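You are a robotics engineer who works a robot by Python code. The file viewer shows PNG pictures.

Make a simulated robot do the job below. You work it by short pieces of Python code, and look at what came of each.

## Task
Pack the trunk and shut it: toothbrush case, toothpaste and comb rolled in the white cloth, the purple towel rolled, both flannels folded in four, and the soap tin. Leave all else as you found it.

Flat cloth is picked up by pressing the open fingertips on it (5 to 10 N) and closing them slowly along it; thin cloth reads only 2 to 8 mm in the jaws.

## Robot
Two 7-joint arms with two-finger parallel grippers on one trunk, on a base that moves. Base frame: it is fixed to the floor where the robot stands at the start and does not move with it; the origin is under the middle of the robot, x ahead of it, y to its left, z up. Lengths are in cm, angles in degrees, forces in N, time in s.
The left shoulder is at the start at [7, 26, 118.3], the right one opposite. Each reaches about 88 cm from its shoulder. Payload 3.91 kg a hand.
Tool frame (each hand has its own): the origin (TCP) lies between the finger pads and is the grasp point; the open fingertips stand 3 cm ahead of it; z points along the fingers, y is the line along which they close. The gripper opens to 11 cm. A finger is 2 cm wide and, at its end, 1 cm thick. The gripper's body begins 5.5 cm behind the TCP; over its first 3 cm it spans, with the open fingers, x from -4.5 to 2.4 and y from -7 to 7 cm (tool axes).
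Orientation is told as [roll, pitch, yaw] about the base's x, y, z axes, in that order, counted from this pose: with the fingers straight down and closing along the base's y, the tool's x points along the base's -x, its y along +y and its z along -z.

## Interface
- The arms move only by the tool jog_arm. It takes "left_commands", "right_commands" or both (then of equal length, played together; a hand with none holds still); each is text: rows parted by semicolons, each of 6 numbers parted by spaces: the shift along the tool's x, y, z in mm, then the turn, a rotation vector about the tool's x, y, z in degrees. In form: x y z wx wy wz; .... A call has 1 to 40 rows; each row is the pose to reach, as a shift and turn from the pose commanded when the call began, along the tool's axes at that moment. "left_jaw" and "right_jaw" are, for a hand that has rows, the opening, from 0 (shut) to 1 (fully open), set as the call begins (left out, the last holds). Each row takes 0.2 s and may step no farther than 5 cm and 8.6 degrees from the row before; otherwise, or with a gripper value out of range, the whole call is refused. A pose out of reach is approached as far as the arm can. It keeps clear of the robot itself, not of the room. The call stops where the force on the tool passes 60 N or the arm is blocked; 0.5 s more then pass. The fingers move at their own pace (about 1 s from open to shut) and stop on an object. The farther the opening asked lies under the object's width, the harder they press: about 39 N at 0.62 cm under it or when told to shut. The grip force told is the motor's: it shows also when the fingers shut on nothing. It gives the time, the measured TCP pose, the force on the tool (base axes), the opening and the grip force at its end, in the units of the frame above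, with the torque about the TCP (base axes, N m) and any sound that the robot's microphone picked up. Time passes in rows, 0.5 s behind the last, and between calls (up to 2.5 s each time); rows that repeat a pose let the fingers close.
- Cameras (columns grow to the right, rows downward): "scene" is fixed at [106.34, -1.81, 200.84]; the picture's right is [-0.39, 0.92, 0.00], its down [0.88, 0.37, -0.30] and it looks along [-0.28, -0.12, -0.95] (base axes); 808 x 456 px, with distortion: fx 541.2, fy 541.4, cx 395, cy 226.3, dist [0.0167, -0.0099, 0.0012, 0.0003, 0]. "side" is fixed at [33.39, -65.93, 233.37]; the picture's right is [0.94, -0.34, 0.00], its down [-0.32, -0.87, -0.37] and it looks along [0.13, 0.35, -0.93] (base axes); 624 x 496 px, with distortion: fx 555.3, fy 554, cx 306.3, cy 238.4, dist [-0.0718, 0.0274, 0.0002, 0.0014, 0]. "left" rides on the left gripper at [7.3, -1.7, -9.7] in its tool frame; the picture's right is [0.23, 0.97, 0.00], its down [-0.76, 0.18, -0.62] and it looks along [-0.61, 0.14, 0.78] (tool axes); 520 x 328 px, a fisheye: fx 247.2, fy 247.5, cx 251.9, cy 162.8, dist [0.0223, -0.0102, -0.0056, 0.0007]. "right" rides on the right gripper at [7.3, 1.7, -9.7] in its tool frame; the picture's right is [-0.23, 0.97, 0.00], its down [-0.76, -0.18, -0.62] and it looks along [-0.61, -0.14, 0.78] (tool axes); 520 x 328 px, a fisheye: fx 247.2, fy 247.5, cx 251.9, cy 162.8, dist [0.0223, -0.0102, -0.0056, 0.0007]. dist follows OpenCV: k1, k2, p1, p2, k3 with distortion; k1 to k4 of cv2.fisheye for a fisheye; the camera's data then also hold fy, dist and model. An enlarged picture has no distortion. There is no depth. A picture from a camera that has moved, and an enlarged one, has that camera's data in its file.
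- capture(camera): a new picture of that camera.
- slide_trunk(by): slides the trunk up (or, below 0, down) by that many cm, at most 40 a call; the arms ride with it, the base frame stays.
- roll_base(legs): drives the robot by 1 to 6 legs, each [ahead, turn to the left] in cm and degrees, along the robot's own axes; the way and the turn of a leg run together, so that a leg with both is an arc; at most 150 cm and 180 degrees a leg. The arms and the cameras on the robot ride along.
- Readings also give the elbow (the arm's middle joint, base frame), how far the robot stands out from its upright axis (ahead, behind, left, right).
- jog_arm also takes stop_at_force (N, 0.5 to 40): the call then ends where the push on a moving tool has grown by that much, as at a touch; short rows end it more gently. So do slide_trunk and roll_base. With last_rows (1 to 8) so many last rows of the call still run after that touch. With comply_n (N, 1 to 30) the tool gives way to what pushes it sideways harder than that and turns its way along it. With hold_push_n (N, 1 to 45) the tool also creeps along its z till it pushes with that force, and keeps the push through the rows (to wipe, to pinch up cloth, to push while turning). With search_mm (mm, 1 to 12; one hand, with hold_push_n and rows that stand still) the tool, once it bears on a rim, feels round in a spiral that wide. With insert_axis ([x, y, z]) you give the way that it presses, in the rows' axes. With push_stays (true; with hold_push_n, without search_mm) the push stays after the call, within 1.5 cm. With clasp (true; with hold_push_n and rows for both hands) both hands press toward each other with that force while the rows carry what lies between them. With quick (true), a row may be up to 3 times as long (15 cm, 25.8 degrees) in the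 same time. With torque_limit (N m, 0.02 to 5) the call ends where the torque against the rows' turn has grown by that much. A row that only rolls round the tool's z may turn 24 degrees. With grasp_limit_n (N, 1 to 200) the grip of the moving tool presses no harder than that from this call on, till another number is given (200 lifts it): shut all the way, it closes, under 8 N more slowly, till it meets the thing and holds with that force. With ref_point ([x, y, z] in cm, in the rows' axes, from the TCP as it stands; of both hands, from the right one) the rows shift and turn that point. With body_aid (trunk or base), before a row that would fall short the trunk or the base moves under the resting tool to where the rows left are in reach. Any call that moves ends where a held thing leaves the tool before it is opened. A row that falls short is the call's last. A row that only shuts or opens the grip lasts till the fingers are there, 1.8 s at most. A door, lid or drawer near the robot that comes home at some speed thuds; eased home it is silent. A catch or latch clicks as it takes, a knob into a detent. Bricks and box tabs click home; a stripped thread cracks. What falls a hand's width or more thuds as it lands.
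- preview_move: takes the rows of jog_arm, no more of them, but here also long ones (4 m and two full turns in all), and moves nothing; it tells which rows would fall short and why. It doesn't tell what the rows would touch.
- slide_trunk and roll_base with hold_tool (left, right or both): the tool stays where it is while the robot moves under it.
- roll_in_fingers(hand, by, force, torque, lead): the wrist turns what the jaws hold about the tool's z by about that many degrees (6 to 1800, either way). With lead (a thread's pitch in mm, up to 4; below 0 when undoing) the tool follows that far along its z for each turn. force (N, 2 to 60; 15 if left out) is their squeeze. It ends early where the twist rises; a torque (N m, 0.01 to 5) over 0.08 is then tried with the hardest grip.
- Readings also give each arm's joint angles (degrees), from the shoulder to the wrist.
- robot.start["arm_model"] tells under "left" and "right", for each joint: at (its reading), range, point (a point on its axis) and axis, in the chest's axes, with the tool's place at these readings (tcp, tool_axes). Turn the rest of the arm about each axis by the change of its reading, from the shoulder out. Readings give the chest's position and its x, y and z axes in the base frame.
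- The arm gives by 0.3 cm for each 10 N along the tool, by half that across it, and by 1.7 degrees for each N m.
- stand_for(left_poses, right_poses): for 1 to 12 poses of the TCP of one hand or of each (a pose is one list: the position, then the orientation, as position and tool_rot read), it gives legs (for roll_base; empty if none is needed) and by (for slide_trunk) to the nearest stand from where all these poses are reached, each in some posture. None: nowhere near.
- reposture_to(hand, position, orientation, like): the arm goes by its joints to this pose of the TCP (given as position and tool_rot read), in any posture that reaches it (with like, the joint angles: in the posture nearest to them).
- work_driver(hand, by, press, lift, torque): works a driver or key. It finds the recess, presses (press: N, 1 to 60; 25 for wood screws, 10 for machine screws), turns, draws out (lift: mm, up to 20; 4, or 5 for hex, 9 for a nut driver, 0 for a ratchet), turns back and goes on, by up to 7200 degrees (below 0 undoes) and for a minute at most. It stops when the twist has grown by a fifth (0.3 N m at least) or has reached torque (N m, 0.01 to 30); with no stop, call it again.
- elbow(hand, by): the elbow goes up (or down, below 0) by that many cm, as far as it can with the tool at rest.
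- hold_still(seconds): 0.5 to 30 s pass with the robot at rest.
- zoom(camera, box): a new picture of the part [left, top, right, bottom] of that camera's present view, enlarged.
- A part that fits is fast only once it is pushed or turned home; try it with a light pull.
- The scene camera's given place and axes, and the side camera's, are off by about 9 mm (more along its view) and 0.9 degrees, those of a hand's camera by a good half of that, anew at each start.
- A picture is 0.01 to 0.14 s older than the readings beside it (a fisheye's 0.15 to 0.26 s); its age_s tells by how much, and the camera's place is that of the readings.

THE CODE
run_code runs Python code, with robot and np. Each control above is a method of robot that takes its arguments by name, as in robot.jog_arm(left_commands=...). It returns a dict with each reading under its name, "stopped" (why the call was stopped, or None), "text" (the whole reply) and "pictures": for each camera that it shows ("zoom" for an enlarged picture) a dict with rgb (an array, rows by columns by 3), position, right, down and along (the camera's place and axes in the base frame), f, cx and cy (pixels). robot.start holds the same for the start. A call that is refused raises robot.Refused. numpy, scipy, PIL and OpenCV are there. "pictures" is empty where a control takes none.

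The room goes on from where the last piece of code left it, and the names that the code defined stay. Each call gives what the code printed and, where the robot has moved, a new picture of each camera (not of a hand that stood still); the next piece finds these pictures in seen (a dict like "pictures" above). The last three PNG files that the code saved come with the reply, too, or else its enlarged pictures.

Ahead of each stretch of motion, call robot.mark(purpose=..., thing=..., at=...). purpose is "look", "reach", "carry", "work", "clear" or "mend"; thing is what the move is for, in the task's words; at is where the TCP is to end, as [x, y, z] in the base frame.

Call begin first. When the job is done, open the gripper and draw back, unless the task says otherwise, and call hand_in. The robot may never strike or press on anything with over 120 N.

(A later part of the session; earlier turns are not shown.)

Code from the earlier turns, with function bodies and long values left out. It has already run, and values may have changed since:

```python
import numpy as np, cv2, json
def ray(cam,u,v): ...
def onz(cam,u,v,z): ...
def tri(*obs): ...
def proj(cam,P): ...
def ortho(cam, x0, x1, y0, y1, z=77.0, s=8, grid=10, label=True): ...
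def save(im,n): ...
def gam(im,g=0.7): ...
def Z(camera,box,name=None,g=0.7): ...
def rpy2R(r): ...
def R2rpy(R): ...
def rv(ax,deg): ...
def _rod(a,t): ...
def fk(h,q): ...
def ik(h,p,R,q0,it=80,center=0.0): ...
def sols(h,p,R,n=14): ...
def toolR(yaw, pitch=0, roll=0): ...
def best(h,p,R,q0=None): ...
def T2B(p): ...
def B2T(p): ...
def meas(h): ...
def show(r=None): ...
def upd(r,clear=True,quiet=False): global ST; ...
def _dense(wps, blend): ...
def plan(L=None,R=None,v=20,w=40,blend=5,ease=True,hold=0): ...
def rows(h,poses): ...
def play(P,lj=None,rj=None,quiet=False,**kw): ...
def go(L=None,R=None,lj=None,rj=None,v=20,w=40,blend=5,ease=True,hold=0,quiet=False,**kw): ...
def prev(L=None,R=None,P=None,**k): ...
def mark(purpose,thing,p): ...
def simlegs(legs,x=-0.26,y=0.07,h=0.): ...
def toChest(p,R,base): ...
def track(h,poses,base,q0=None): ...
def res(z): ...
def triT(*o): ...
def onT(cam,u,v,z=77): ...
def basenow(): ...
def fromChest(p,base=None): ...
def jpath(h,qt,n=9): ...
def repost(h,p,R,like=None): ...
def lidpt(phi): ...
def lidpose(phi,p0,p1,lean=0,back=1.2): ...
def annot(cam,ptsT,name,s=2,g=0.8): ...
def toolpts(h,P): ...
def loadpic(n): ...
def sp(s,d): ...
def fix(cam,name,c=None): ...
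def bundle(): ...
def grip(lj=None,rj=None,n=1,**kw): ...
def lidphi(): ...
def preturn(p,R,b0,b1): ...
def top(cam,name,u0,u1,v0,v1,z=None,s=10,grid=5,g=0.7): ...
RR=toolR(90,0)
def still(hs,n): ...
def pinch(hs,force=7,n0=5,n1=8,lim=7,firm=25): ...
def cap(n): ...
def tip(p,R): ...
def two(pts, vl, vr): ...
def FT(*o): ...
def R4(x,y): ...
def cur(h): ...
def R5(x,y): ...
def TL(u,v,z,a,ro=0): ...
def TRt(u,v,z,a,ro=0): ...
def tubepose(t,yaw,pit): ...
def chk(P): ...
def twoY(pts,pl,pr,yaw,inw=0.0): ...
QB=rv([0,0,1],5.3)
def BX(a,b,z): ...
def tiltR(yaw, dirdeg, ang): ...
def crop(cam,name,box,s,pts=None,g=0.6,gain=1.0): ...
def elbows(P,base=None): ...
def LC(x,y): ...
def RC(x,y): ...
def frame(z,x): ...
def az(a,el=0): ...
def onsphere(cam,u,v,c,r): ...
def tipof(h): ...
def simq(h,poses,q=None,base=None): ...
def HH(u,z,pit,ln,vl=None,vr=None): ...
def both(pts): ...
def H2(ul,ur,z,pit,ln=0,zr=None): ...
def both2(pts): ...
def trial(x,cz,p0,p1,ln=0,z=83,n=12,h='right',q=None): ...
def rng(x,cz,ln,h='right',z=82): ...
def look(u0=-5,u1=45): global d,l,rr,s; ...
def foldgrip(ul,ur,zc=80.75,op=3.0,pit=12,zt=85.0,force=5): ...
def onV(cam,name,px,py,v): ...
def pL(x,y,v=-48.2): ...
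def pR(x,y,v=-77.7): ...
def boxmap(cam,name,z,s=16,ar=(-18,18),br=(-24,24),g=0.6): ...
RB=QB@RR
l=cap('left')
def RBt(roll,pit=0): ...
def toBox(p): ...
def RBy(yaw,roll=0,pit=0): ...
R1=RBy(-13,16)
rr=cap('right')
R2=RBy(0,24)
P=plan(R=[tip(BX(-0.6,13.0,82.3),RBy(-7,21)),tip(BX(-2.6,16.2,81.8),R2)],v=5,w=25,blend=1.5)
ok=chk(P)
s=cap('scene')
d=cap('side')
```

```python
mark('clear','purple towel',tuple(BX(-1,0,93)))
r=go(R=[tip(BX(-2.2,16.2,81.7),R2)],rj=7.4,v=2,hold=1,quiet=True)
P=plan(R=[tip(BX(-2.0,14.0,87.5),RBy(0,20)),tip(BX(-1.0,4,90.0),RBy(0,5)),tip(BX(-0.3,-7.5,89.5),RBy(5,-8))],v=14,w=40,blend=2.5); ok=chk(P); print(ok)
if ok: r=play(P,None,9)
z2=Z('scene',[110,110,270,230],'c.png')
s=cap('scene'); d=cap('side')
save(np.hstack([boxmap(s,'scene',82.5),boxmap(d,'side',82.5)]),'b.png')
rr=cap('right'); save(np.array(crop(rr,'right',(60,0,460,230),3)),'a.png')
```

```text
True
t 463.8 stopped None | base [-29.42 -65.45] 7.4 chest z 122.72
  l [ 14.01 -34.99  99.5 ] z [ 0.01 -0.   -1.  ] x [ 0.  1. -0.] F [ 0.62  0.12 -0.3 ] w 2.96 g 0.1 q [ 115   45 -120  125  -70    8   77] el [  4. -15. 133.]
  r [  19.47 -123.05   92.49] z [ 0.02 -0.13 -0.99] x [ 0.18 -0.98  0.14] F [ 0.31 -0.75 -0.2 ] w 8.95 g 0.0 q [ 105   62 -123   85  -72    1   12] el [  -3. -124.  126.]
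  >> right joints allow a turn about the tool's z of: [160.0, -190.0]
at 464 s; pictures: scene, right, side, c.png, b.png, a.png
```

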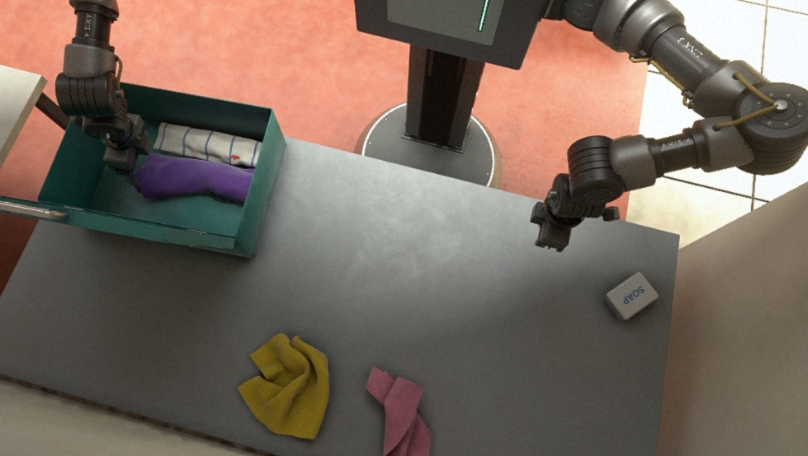

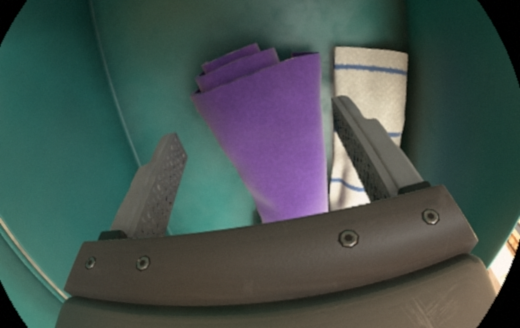

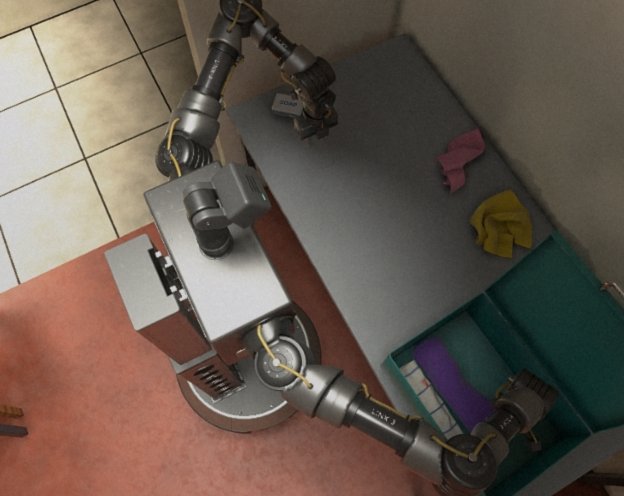

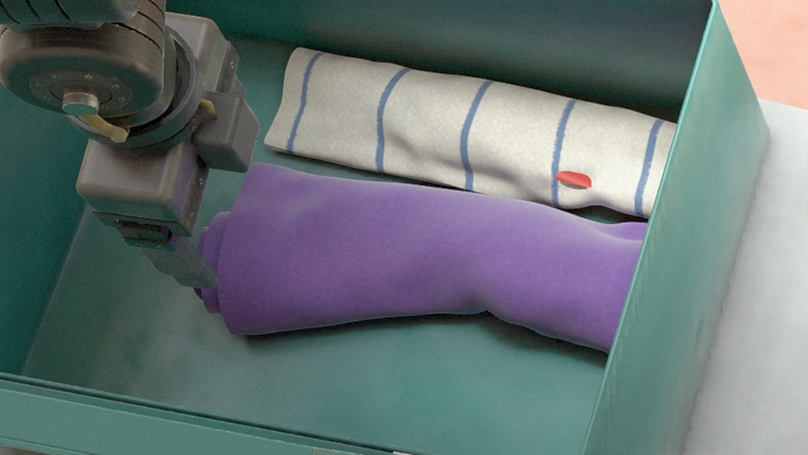

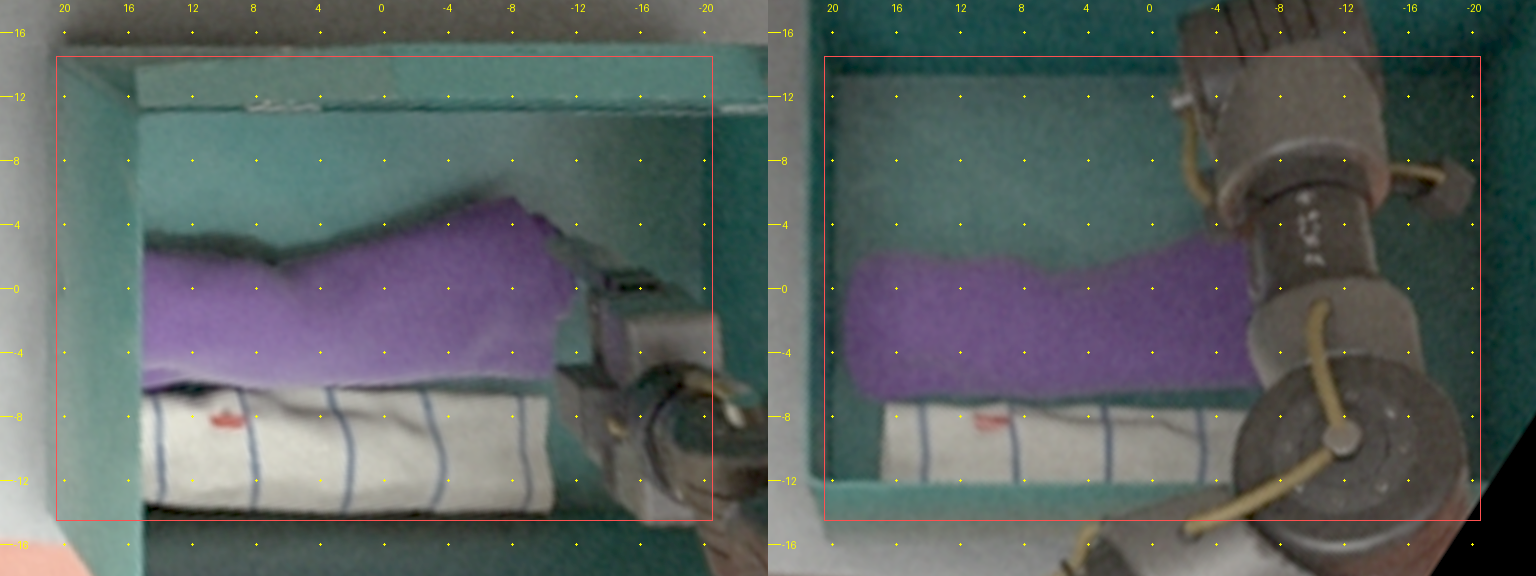

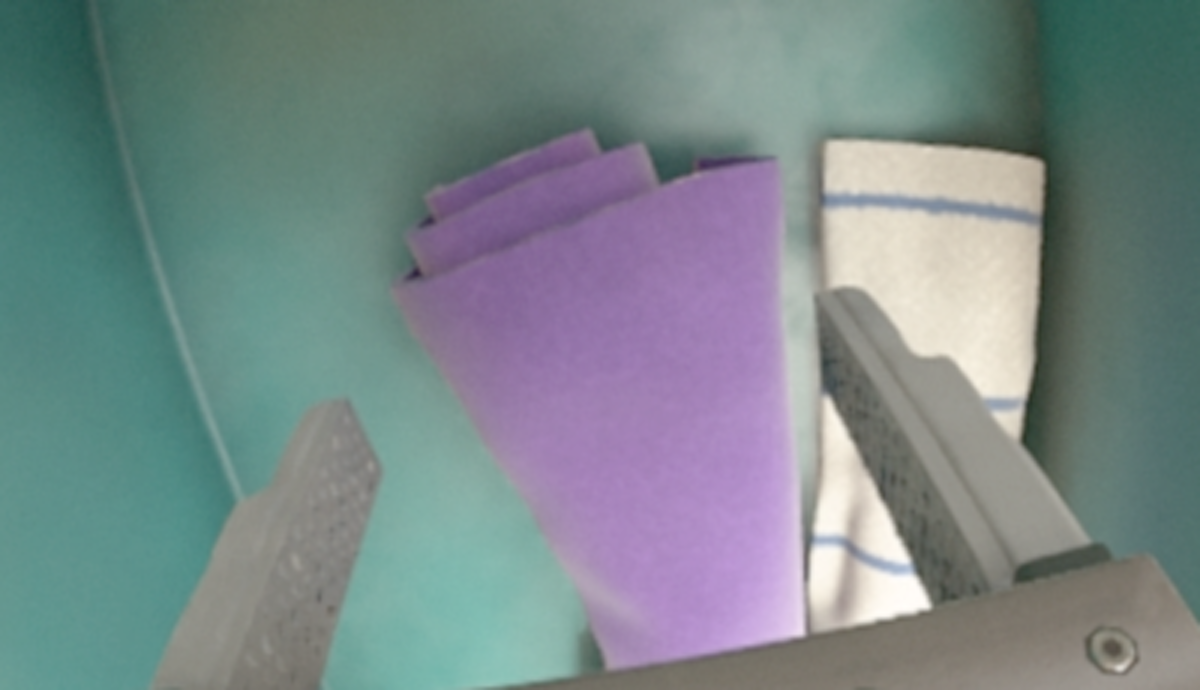

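```python
mark('work','purple towel',tuple(BX(3.2,-6.5,84.2)))
R3=RBy(-12,-4,10)
P=plan(R=[tip(BX(6.5,-6.0,87.5),R3),tip(BX(7.7,-6.0,84.5),R3),tip(BX(7.5,-6.0,81.3),R3),tip(BX(3.4,-5.8,81.3),RBy(-3,-4,6))],v=8,w=35,blend=1.2); ok=chk(P); print(ok)
if ok: r=play(P,None,1.5,grasp_limit_n=30)
z2=Z('scene',[110,110,270,230],'c.png')
rr=cap('right'); save(np.array(crop(rr,'right',(60,0,460,230),3)),'a.png')
```

```text
True
t 466.6 stopped None | base [-29.42 -65.45] 7.4 chest z 122.88
  l [ 14.01 -34.99  99.5 ] z [ 0. -0. -1.] x [ 0.  1. -0.] F [ 0.47 -0.26  0.3 ] w 2.96 g 0.0 q [ 115   45 -120  125  -70    7   77] el [  4. -15. 133.]
  r [  22.75 -121.23   84.25] z [ 0.11 -0.07 -0.99] x [ 0.04 -1.    0.07] F [ 0.91 -0.73 -0.2 ] w 1.54 g 0.1 q [  91   58 -121   78  -56    0   19] el [  -1. -123.  122.]
  >> right joints allow a turn about the tool's z of: [160.0, -200.0]
at 467 s; pictures: scene, right, side, c.png, a.png
```

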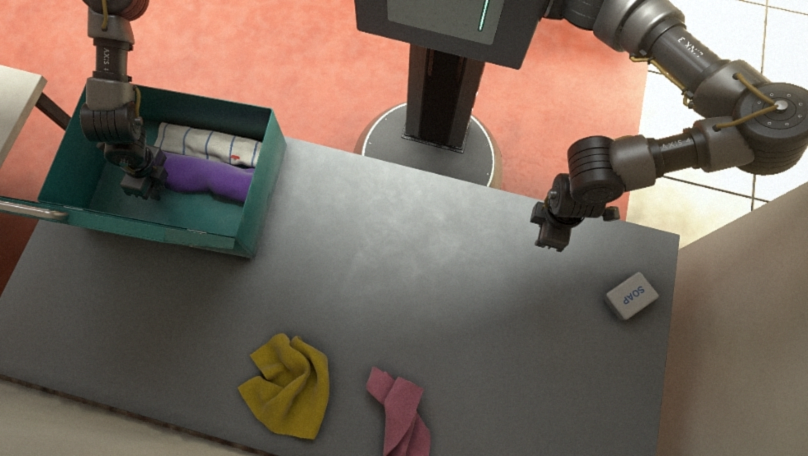

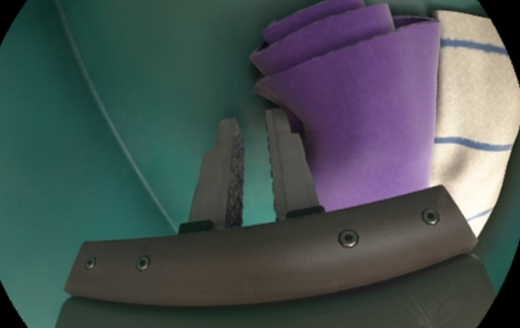

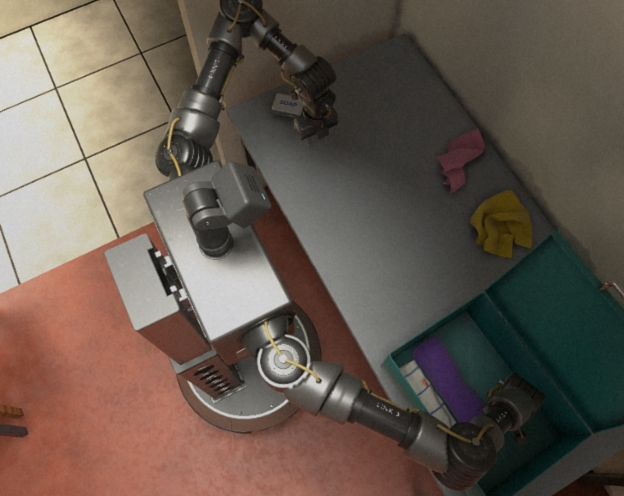

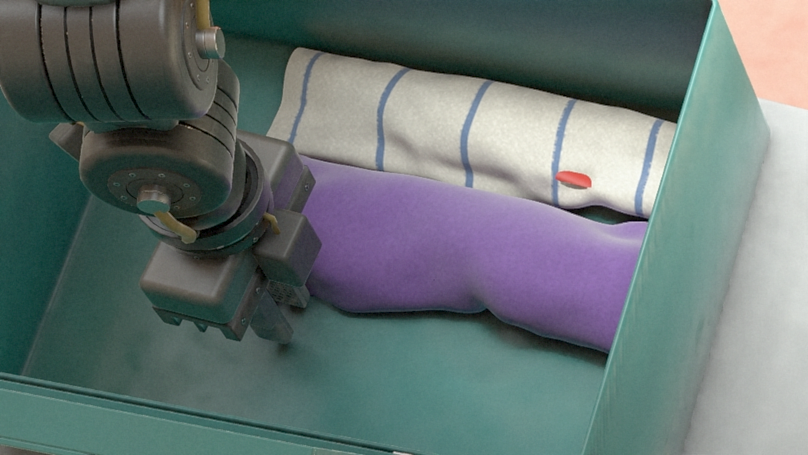

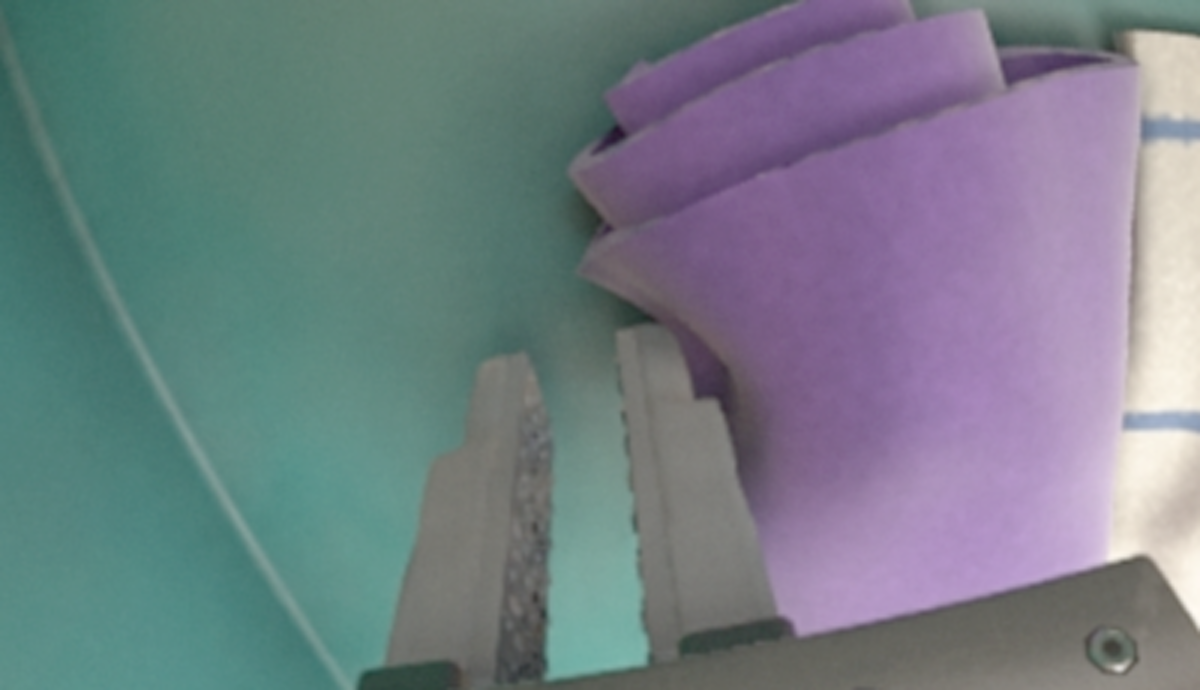

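```python
P=plan(R=[tip(BX(3.1,-8.6,81.3),RBy(-3,-8,6)),tip(BX(3.2,-10.0,81.6),RBy(-3,-10,6))],v=4,w=30,blend=1)
r=play(P,quiet=True)
mark('clear','purple towel',(16,-88,108))
P=plan(R=[tip(BX(5.0,-9.5,83),RBy(-3,-9,6)),tip(BX(4.0,-6,92),RBy(0,-3,3)),(np.array(BX(0,6,105.)),RB),(np.array([15,-84,106.]),RR)],v=22,w=40,blend=4); ok=chk(P); print(ok)
if ok: r=play(P,None,3.0)
z2=Z('scene',[110,110,270,230],'c.png')
zy=Z('scene',[225,325,455,455],'a.png')
zs=Z('side',[420,120,560,265],'b.png')
```

```text
True
t 471.9 stopped None | base [-29.43 -65.45] 7.4 chest z 122.78
  l [ 14.   -35.    99.51] z [ 0.01 -0.   -1.  ] x [ 0.  1. -0.] F [ 0.5  -0.07  0.  ] w 2.96 g 0.0 q [ 115   45 -120  125  -70    7   77] el [  4. -15. 133.]
  r [ 14.95 -83.84 105.85] z [ 0. -0. -1.] x [ 0. -1.  0.] F [ 0.42 -0.66  0.  ] w 3.04 g 0.1 q [ 119   26 -112  122  -70   18   93] el [   8. -106.  139.]
  >> right joints allow a turn about the tool's z of: [80.0, -260.0]
at 472 s; pictures: scene, right, side, c.png, a.png, b.png
```

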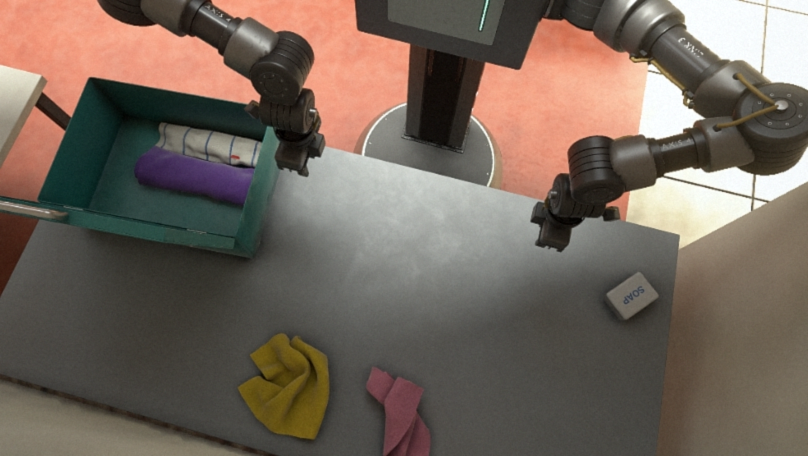

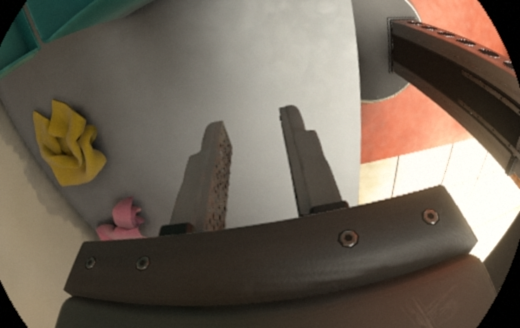

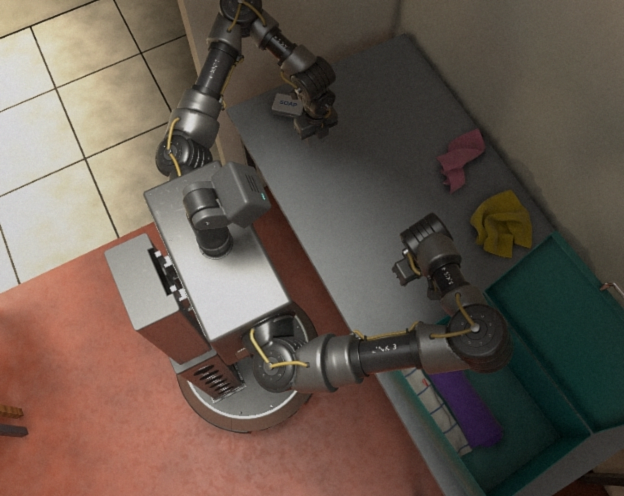

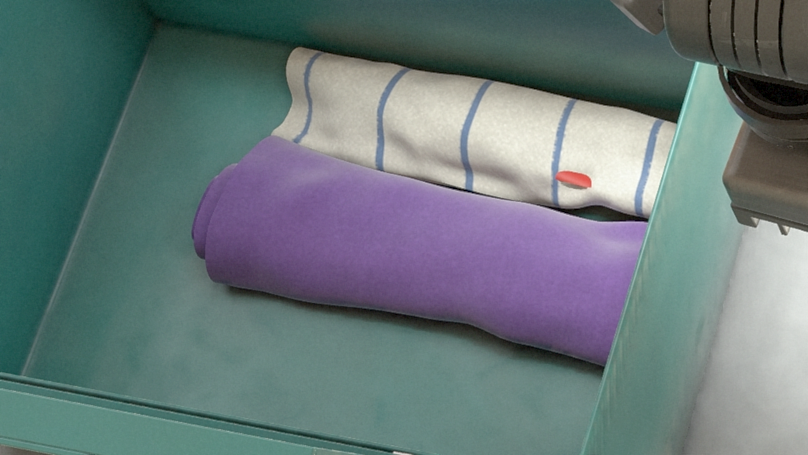

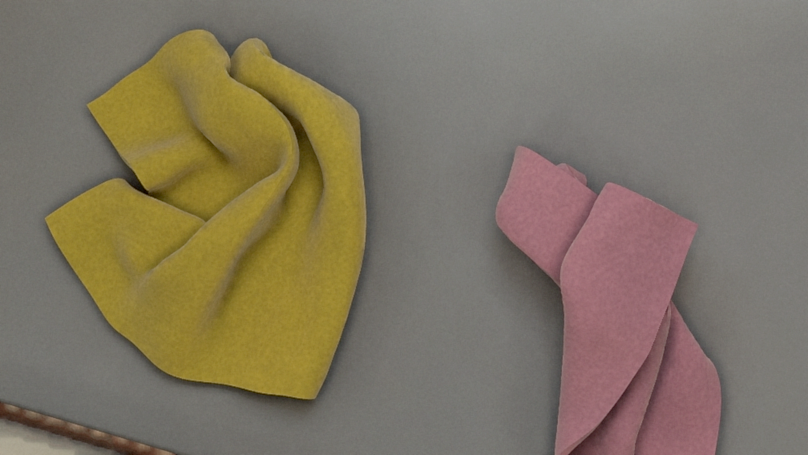

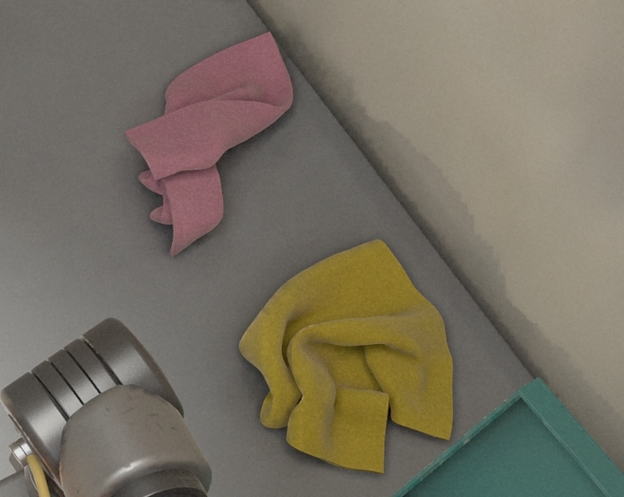

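```python
pts={'Y1':((87,104),(384,472)),'Y2':((45,218),(450,439)),'Y3':((314,399),(378,239)),'Ynear':((255,39),(263,420)),
     'P1':((697,223),(125,131)),'P2':((518,147),(172,255)),'P1b':((607,183),(155,179)),'P2b':((497,215),(222,222))}
for k,(a,b) in pts.items(): print(k,FT((zy,'scene',*a),(zs,'side',*b)))
d=cap('side'); s=cap('scene')
save(np.hstack([top(d,'side',42,72,-92,-40,81,14,2),top(s,'scene',42,72,-92,-40,81,14,2)]),'a.png')
```

```text
Y1 (array([ 52.41, -87.66,  80.41]), [0.04, 0.04])
Y2 (array([ 59.47, -87.74,  80.27]), [0.03, 0.03])
Y3 (array([ 64.67, -68.68,  81.06]), [0.11, 0.11])
Ynear (array([ 45.71, -78.87,  80.54]), [0.07, 0.07])
P1 (array([ 48.82, -49.62,  83.61]), [0.0, 0.0])
P2 (array([ 47.45, -61.28,  80.16]), [0.03, 0.03])
P1b (array([ 48.15, -55.41,  84.44]), [0.03, 0.03])
P2b (array([ 51.77, -61.32,  83.13]), [0.18, 0.18])
at 472 s; pictures: a.png
```

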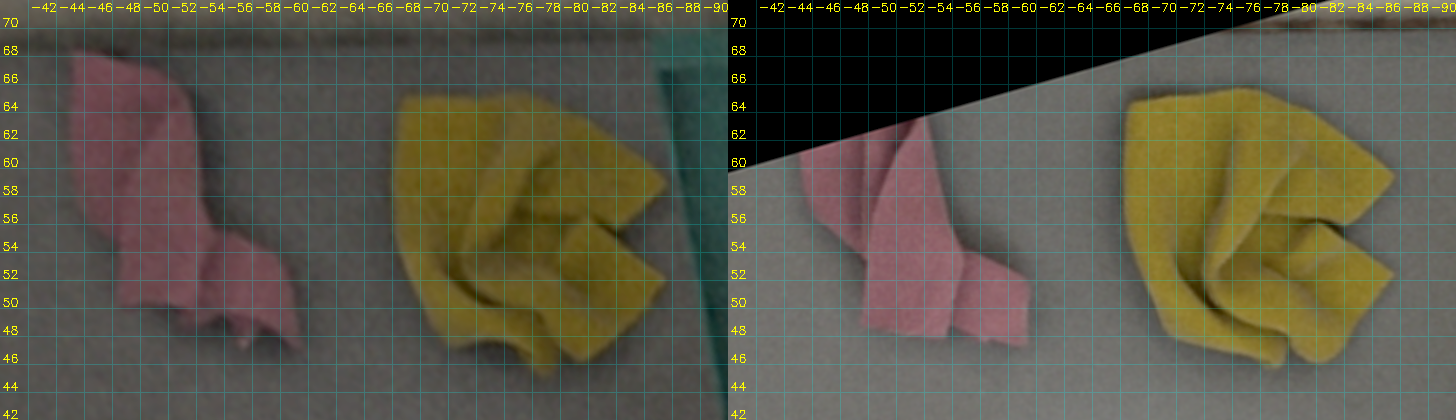

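```python
P1=np.array([48.82,-49.62,83.65]); dg=np.array([0.68,-0.73,0])
def Rdiag(azdeg,el,side=1):
    z=np.array([np.cos(np.radians(azdeg))*np.cos(np.radians(el)),np.sin(np.radians(azdeg))*np.cos(np.radians(el)),-np.sin(np.radians(el))])
    x=side*np.array([-np.sin(np.radians(azdeg)),np.cos(np.radians(azdeg)),0]); y=np.cross(z,x)
    return np.column_stack([x,y,z])
for azd,el in((-45,28),(-35,28),(-35,35),(-25,30)):
    Rg=Rdiag(azd,el); dh=np.array([np.cos(np.radians(azd)),np.sin(np.radians(azd)),0])
    T=P1+2.1*dg
    W=[tip(T-9*dh+[0,0,3],Rg),tip(T-4.5*dh,Rg),tip(T,Rg)]
    P=plan(L=W,v=20,w=45); print(azd,el,chk(P),simq('left',W)[:4])
```

```text
-45 28 True (array([  71.,   21., -111.,   45.,    5.,   17.,   -2.]), 33, np.float64(0.02), array([ 11., -29., 110.]))
-35 28 True (array([  72.,   23., -113.,   55.,    6.,   -0.,    3.]), 31, np.float64(0.01), array([ 11., -28., 111.]))
-35 35 True (array([  76.,   21., -114.,   55.,   -3.,    1.,    6.]), 31, np.float64(0.01), array([ 12., -28., 113.]))
-25 30 True (array([  75.,   22., -116.,   61.,    3.,  -15.,   11.]), 28, np.float64(0.01), array([ 12., -28., 112.]))
at 472 s; pictures: scene, side
```

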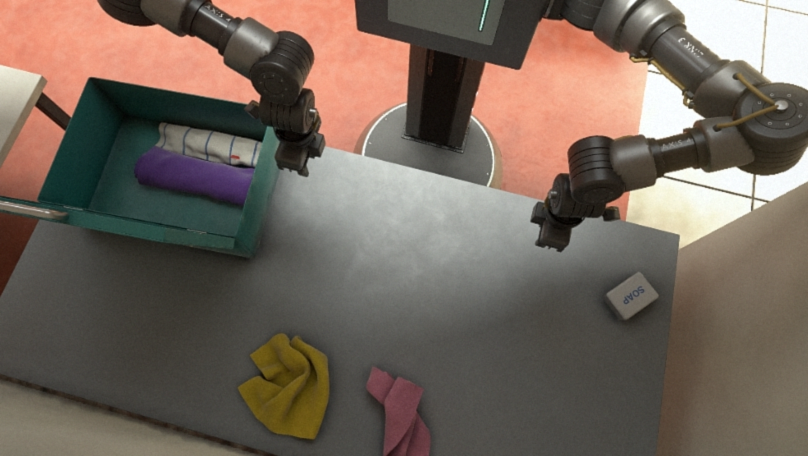

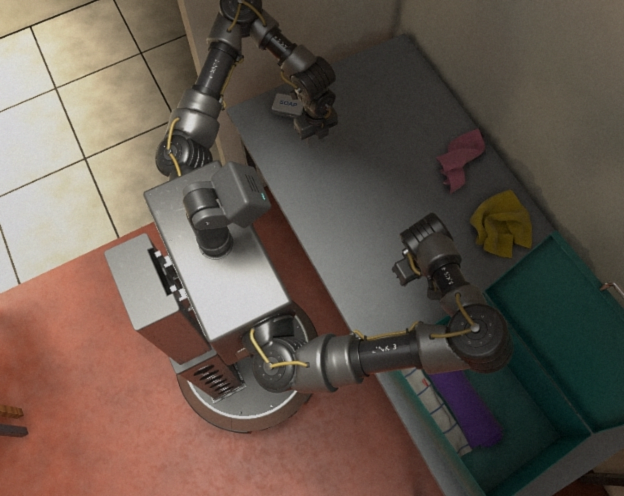

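```python
azd,el=-43,27
Rg=Rdiag(azd,el); dh=np.array([np.cos(np.radians(azd)),np.sin(np.radians(azd)),0]); T=P1+2.1*dg
mark('reach','pink flannel',tuple(tip(T,Rg)[0]))
P=plan(L=[tip(T-10*dh+[0,0,3],Rg),tip(T-4.5*dh,Rg)],v=24,w=50,blend=4); ok=chk(P); print(ok)
if ok: r=play(P,3.2,None)
l=cap('left')
save(np.array(crop(l,'left',(130,0,390,230),4,pts=None)),'b.png')
```

```text
True
Traceback (most recent call last):
  File "code181", line 5, in <module>
    if ok: r=play(P,3.2,None)
             ~~~~^^^^^^^^^^^^
  File "code7", line 78, in play
    r=robot.jog_arm(**a,**kw);upd(r,clear=False,quiet=True)
Refused: row 3 steps farther than a row can; nothing moved
at 472 s; pictures: scene, side
```

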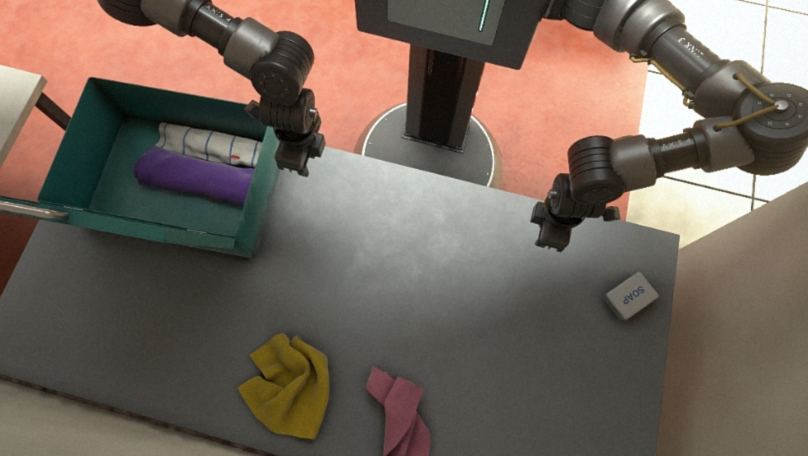

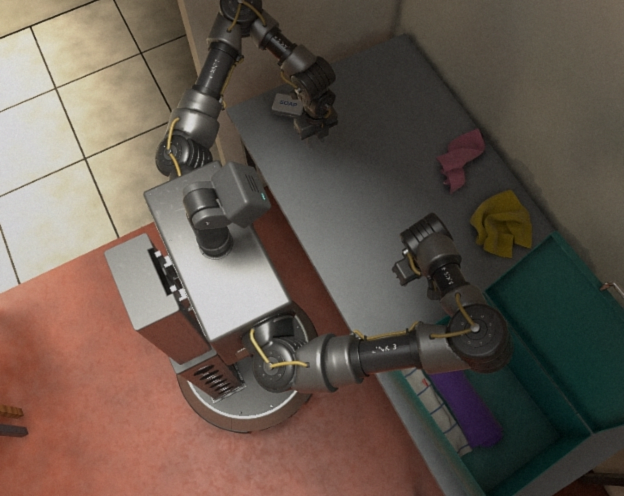

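```python
P=plan(L=[tip(T-10*dh+[0,0,3],Rg),tip(T-4.5*dh,Rg)],v=22,w=39,blend=4); ok=chk(P); print(ok)
if ok: r=play(P,3.2,None)
l=cap('left')
save(np.array(crop(l,'left',(130,0,390,230),4,pts=None)),'b.png')
```

```text
True
t 474.9 stopped None | base [-29.43 -65.45] 7.4 chest z 122.81
  l [ 44.99 -46.25  84.97] z [ 0.65 -0.61 -0.46] x [0.68 0.73 0.  ] F [ 0.81 -0.01  0.2 ] w 3.27 g 0.1 q [  71   30 -113   60    8    8   -4] el [  9. -23. 111.]
  r [ 15.   -83.82 105.84] z [ 0. -0. -1.] x [ 0.01 -1.    0.  ] F [ 0.33 -0.55 -0.2 ] w 3.04 g 0.1 q [ 119   27 -112  122  -70   18   93] el [   8. -106.  139.]
  >> left joints allow a turn about the tool's z of: [190.0, -330.0]
at 475 s; pictures: scene, left, side, b.png
```

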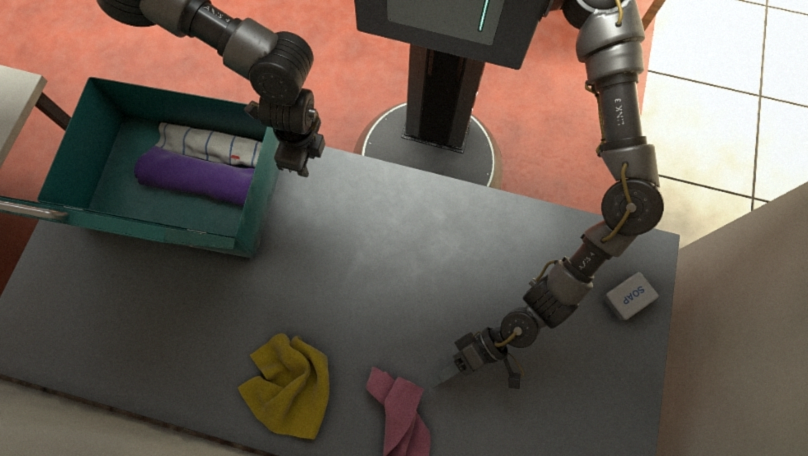

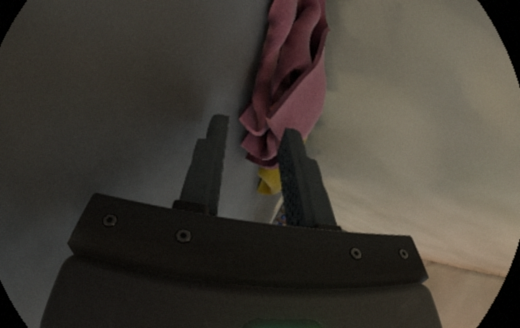

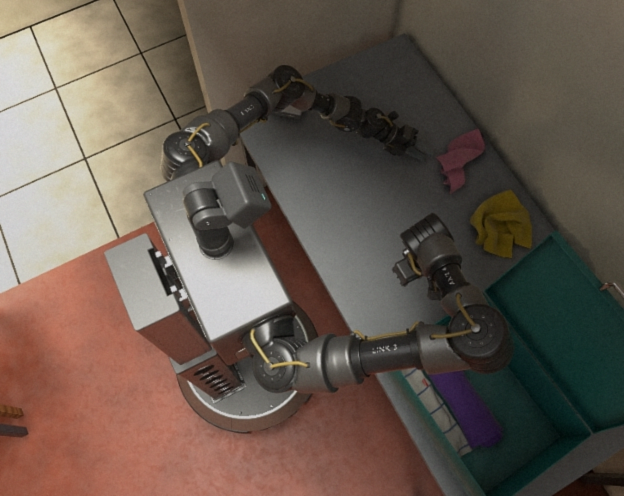

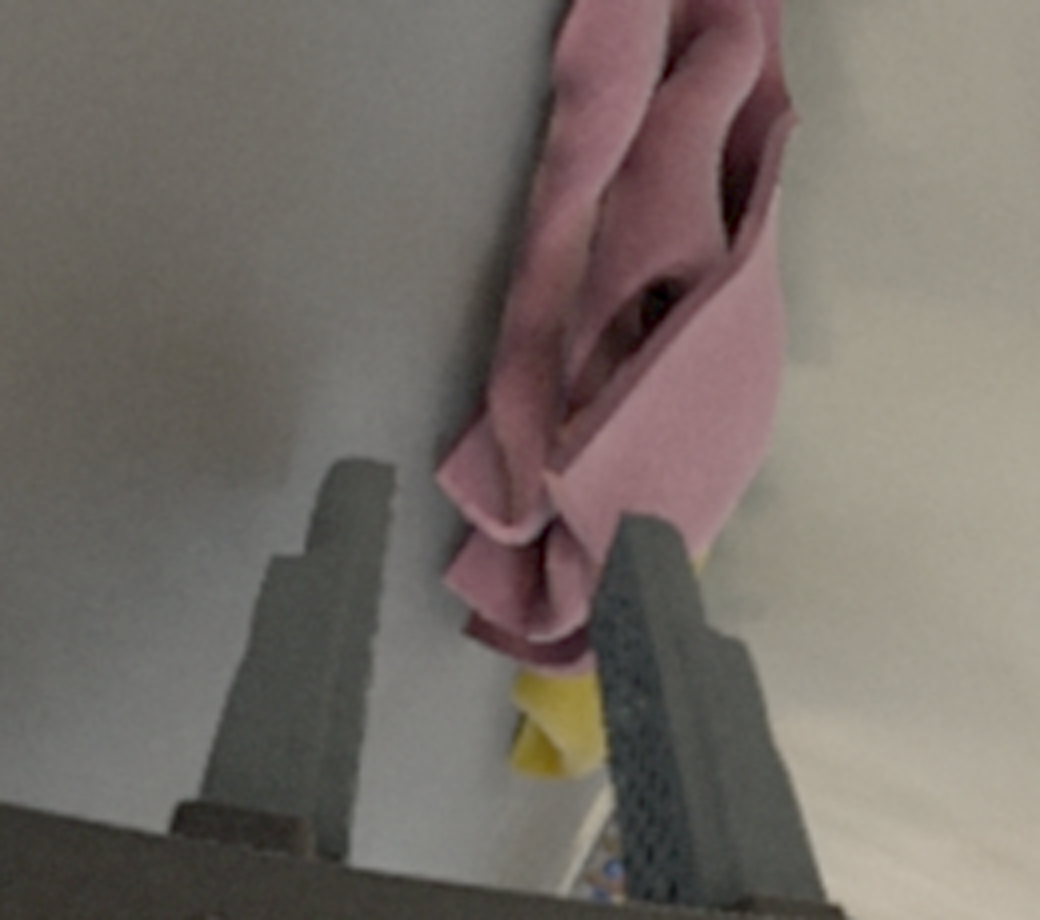

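```python
c,e=FT((zy,'scene',697,223),(zs,'side',125,131),(l,'left',267.3,117.8)); print(c,e)
T=np.array(c)+2.1*dg+[0,0,0.1]
P=plan(L=[tip(T,Rg)],v=7); ok=chk(P)
if ok:
    r=play(P,quiet=True)
    l=cap('left'); a=np.array(crop(l,'left',(170,40,350,200),4))
    r=grip(0,None,2,grasp_limit_n=20)
    l=cap('left'); save(np.hstack([a,np.array(crop(l,'left',(170,40,350,200),4))]),'b.png')
```

```text
[ 48.84 -49.59  83.46] [0.03, 0.06, 0.04]
t 478.1 stopped None | base [-29.42 -65.45] 7.4 chest z 122.81
  l [ 48.33 -49.27  84.98] z [ 0.65 -0.61 -0.45] x [ 0.68  0.73 -0.01] F [ 0.79 -0.1   0.6 ] w 0.27 g 39.3 q [  70   22 -111   47    7   14   -2] el [ 11. -28. 109.]
  r [ 14.99 -83.85 105.84] z [ 0. -0. -1.] x [ 0.01 -1.    0.  ] F [ 0.53 -0.57 -0.1 ] w 3.04 g 0.1 q [ 119   27 -112  122  -70   18   93] el [   8. -106.  139.]
  >> left joints allow a turn about the tool's z of: [200.0, -360.0]
at 478 s; pictures: scene, left, side, b.png
```

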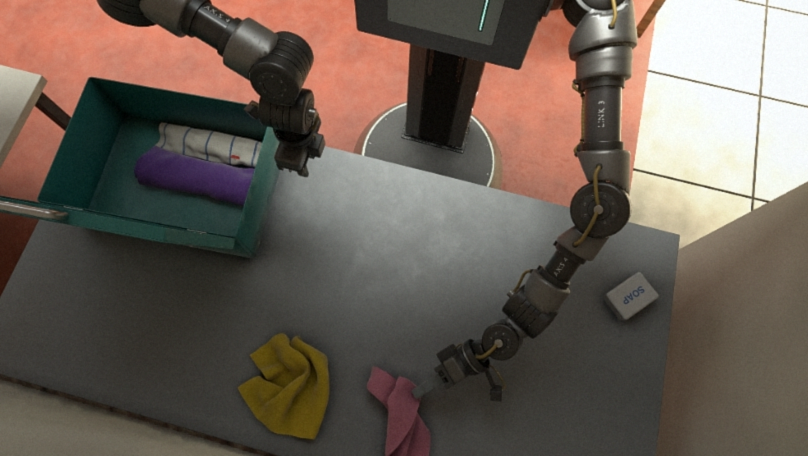

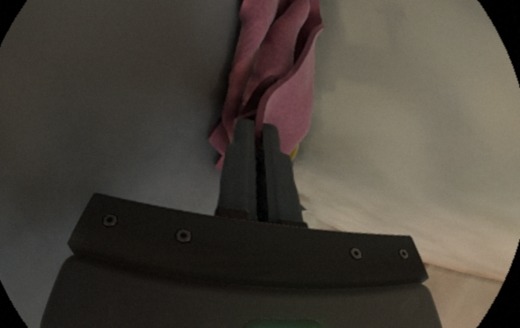

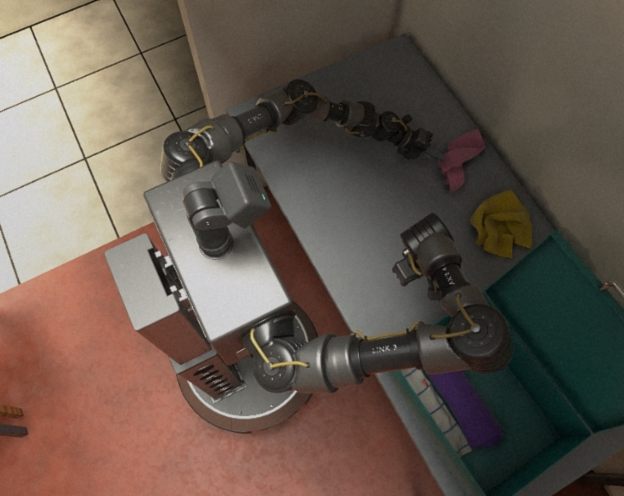

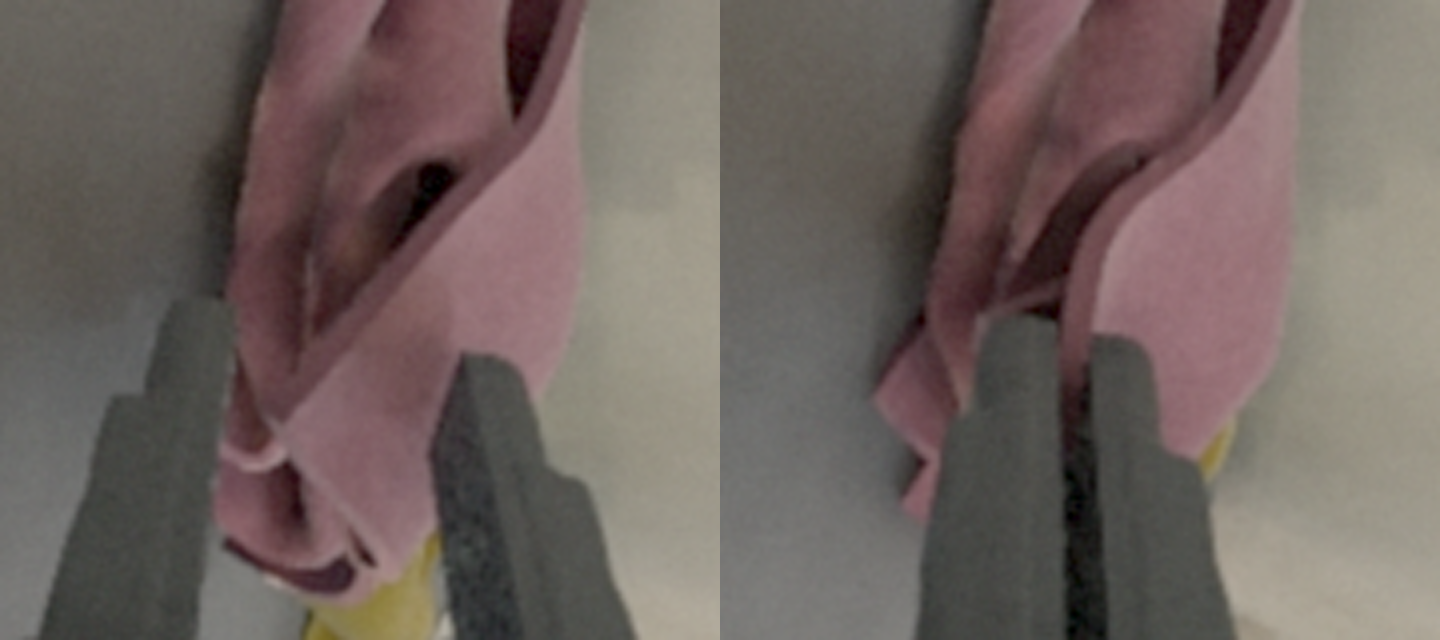

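```python
Rh=toolR(-90,15,-35); print(np.round(Rh,2))
mark('carry','pink flannel',tuple(tip((20,-54,117.5),Rh)[0]))
W=[tip((47,-50,99),Rdiag(-43,35)),tip((33,-52,115),toolR(-90,35,-35)),tip((20,-54,117.5),Rh)]
P=plan(L=W,v=20,w=38,blend=6); ok=chk(P); print(ok,simq('left',W)); elbows(P)
if ok: r=play(P,hold=0) if False else play(P)
```

```text
[[-0.    0.97  0.26]
 [ 0.82  0.15 -0.55]
 [-0.57  0.21 -0.79]]
True (array([119.,  44., -92., 121., -56.,  15.,  95.]), 23, np.float64(0.01), array([  3., -16., 137.]))
left elbow v range -27.0 -16.0 end [  3. -16. 137.] [119.  44. -92. 121. -56.  15.  95.]
t 481.5 stopped None | base [-29.42 -65.45] 7.4 chest z 122.76
  l [ 19.21 -52.39 119.82] z [ 0.26 -0.55 -0.79] x [-0.    0.82 -0.57] F [ 0.65 -0.39 -0.2 ] w 0.29 g 20.3 q [120  43 -93 122 -56  15  96] el [  3. -16. 137.]
  r [ 14.99 -83.86 105.83] z [ 0. -0. -1.] x [ 0.01 -1.    0.  ] F [ 0.4  -0.05 -0.5 ] w 3.04 g 0.0 q [ 119   27 -112  122  -70   18   93] el [   8. -106.  139.]
  >> left joints allow a turn about the tool's z of: [270.0, -70.0]
at 482 s; pictures: scene, left, side
```

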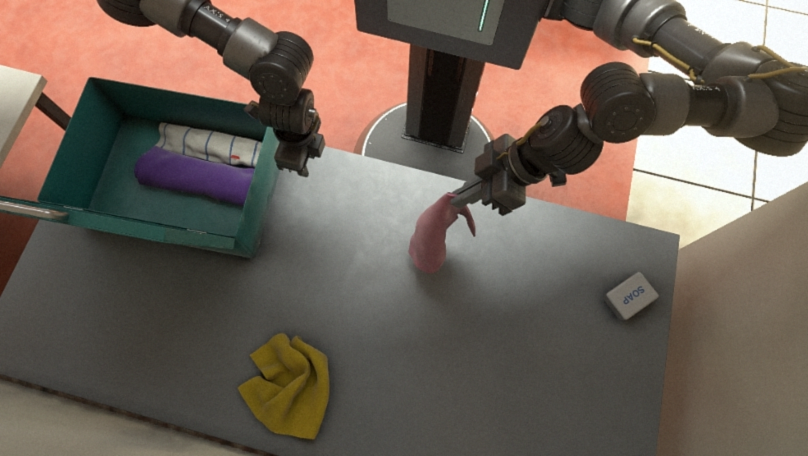

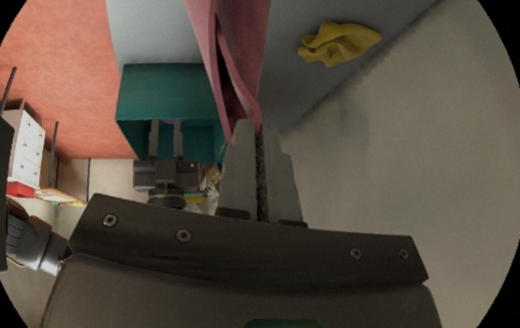

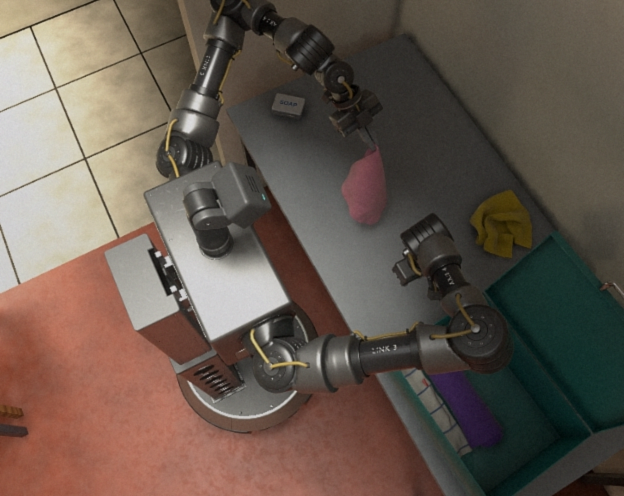

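```python
zy=Z('scene',[375,180,515,285],'a.png')
zs=Z('side',[315,135,415,235],'b.png')
rr=cap('right'); l=cap('left')
save(np.hstack([rr['rgb'],l['rgb']]),'c.png')
```

```text
at 485 s; pictures: a.png, b.png, c.png
```

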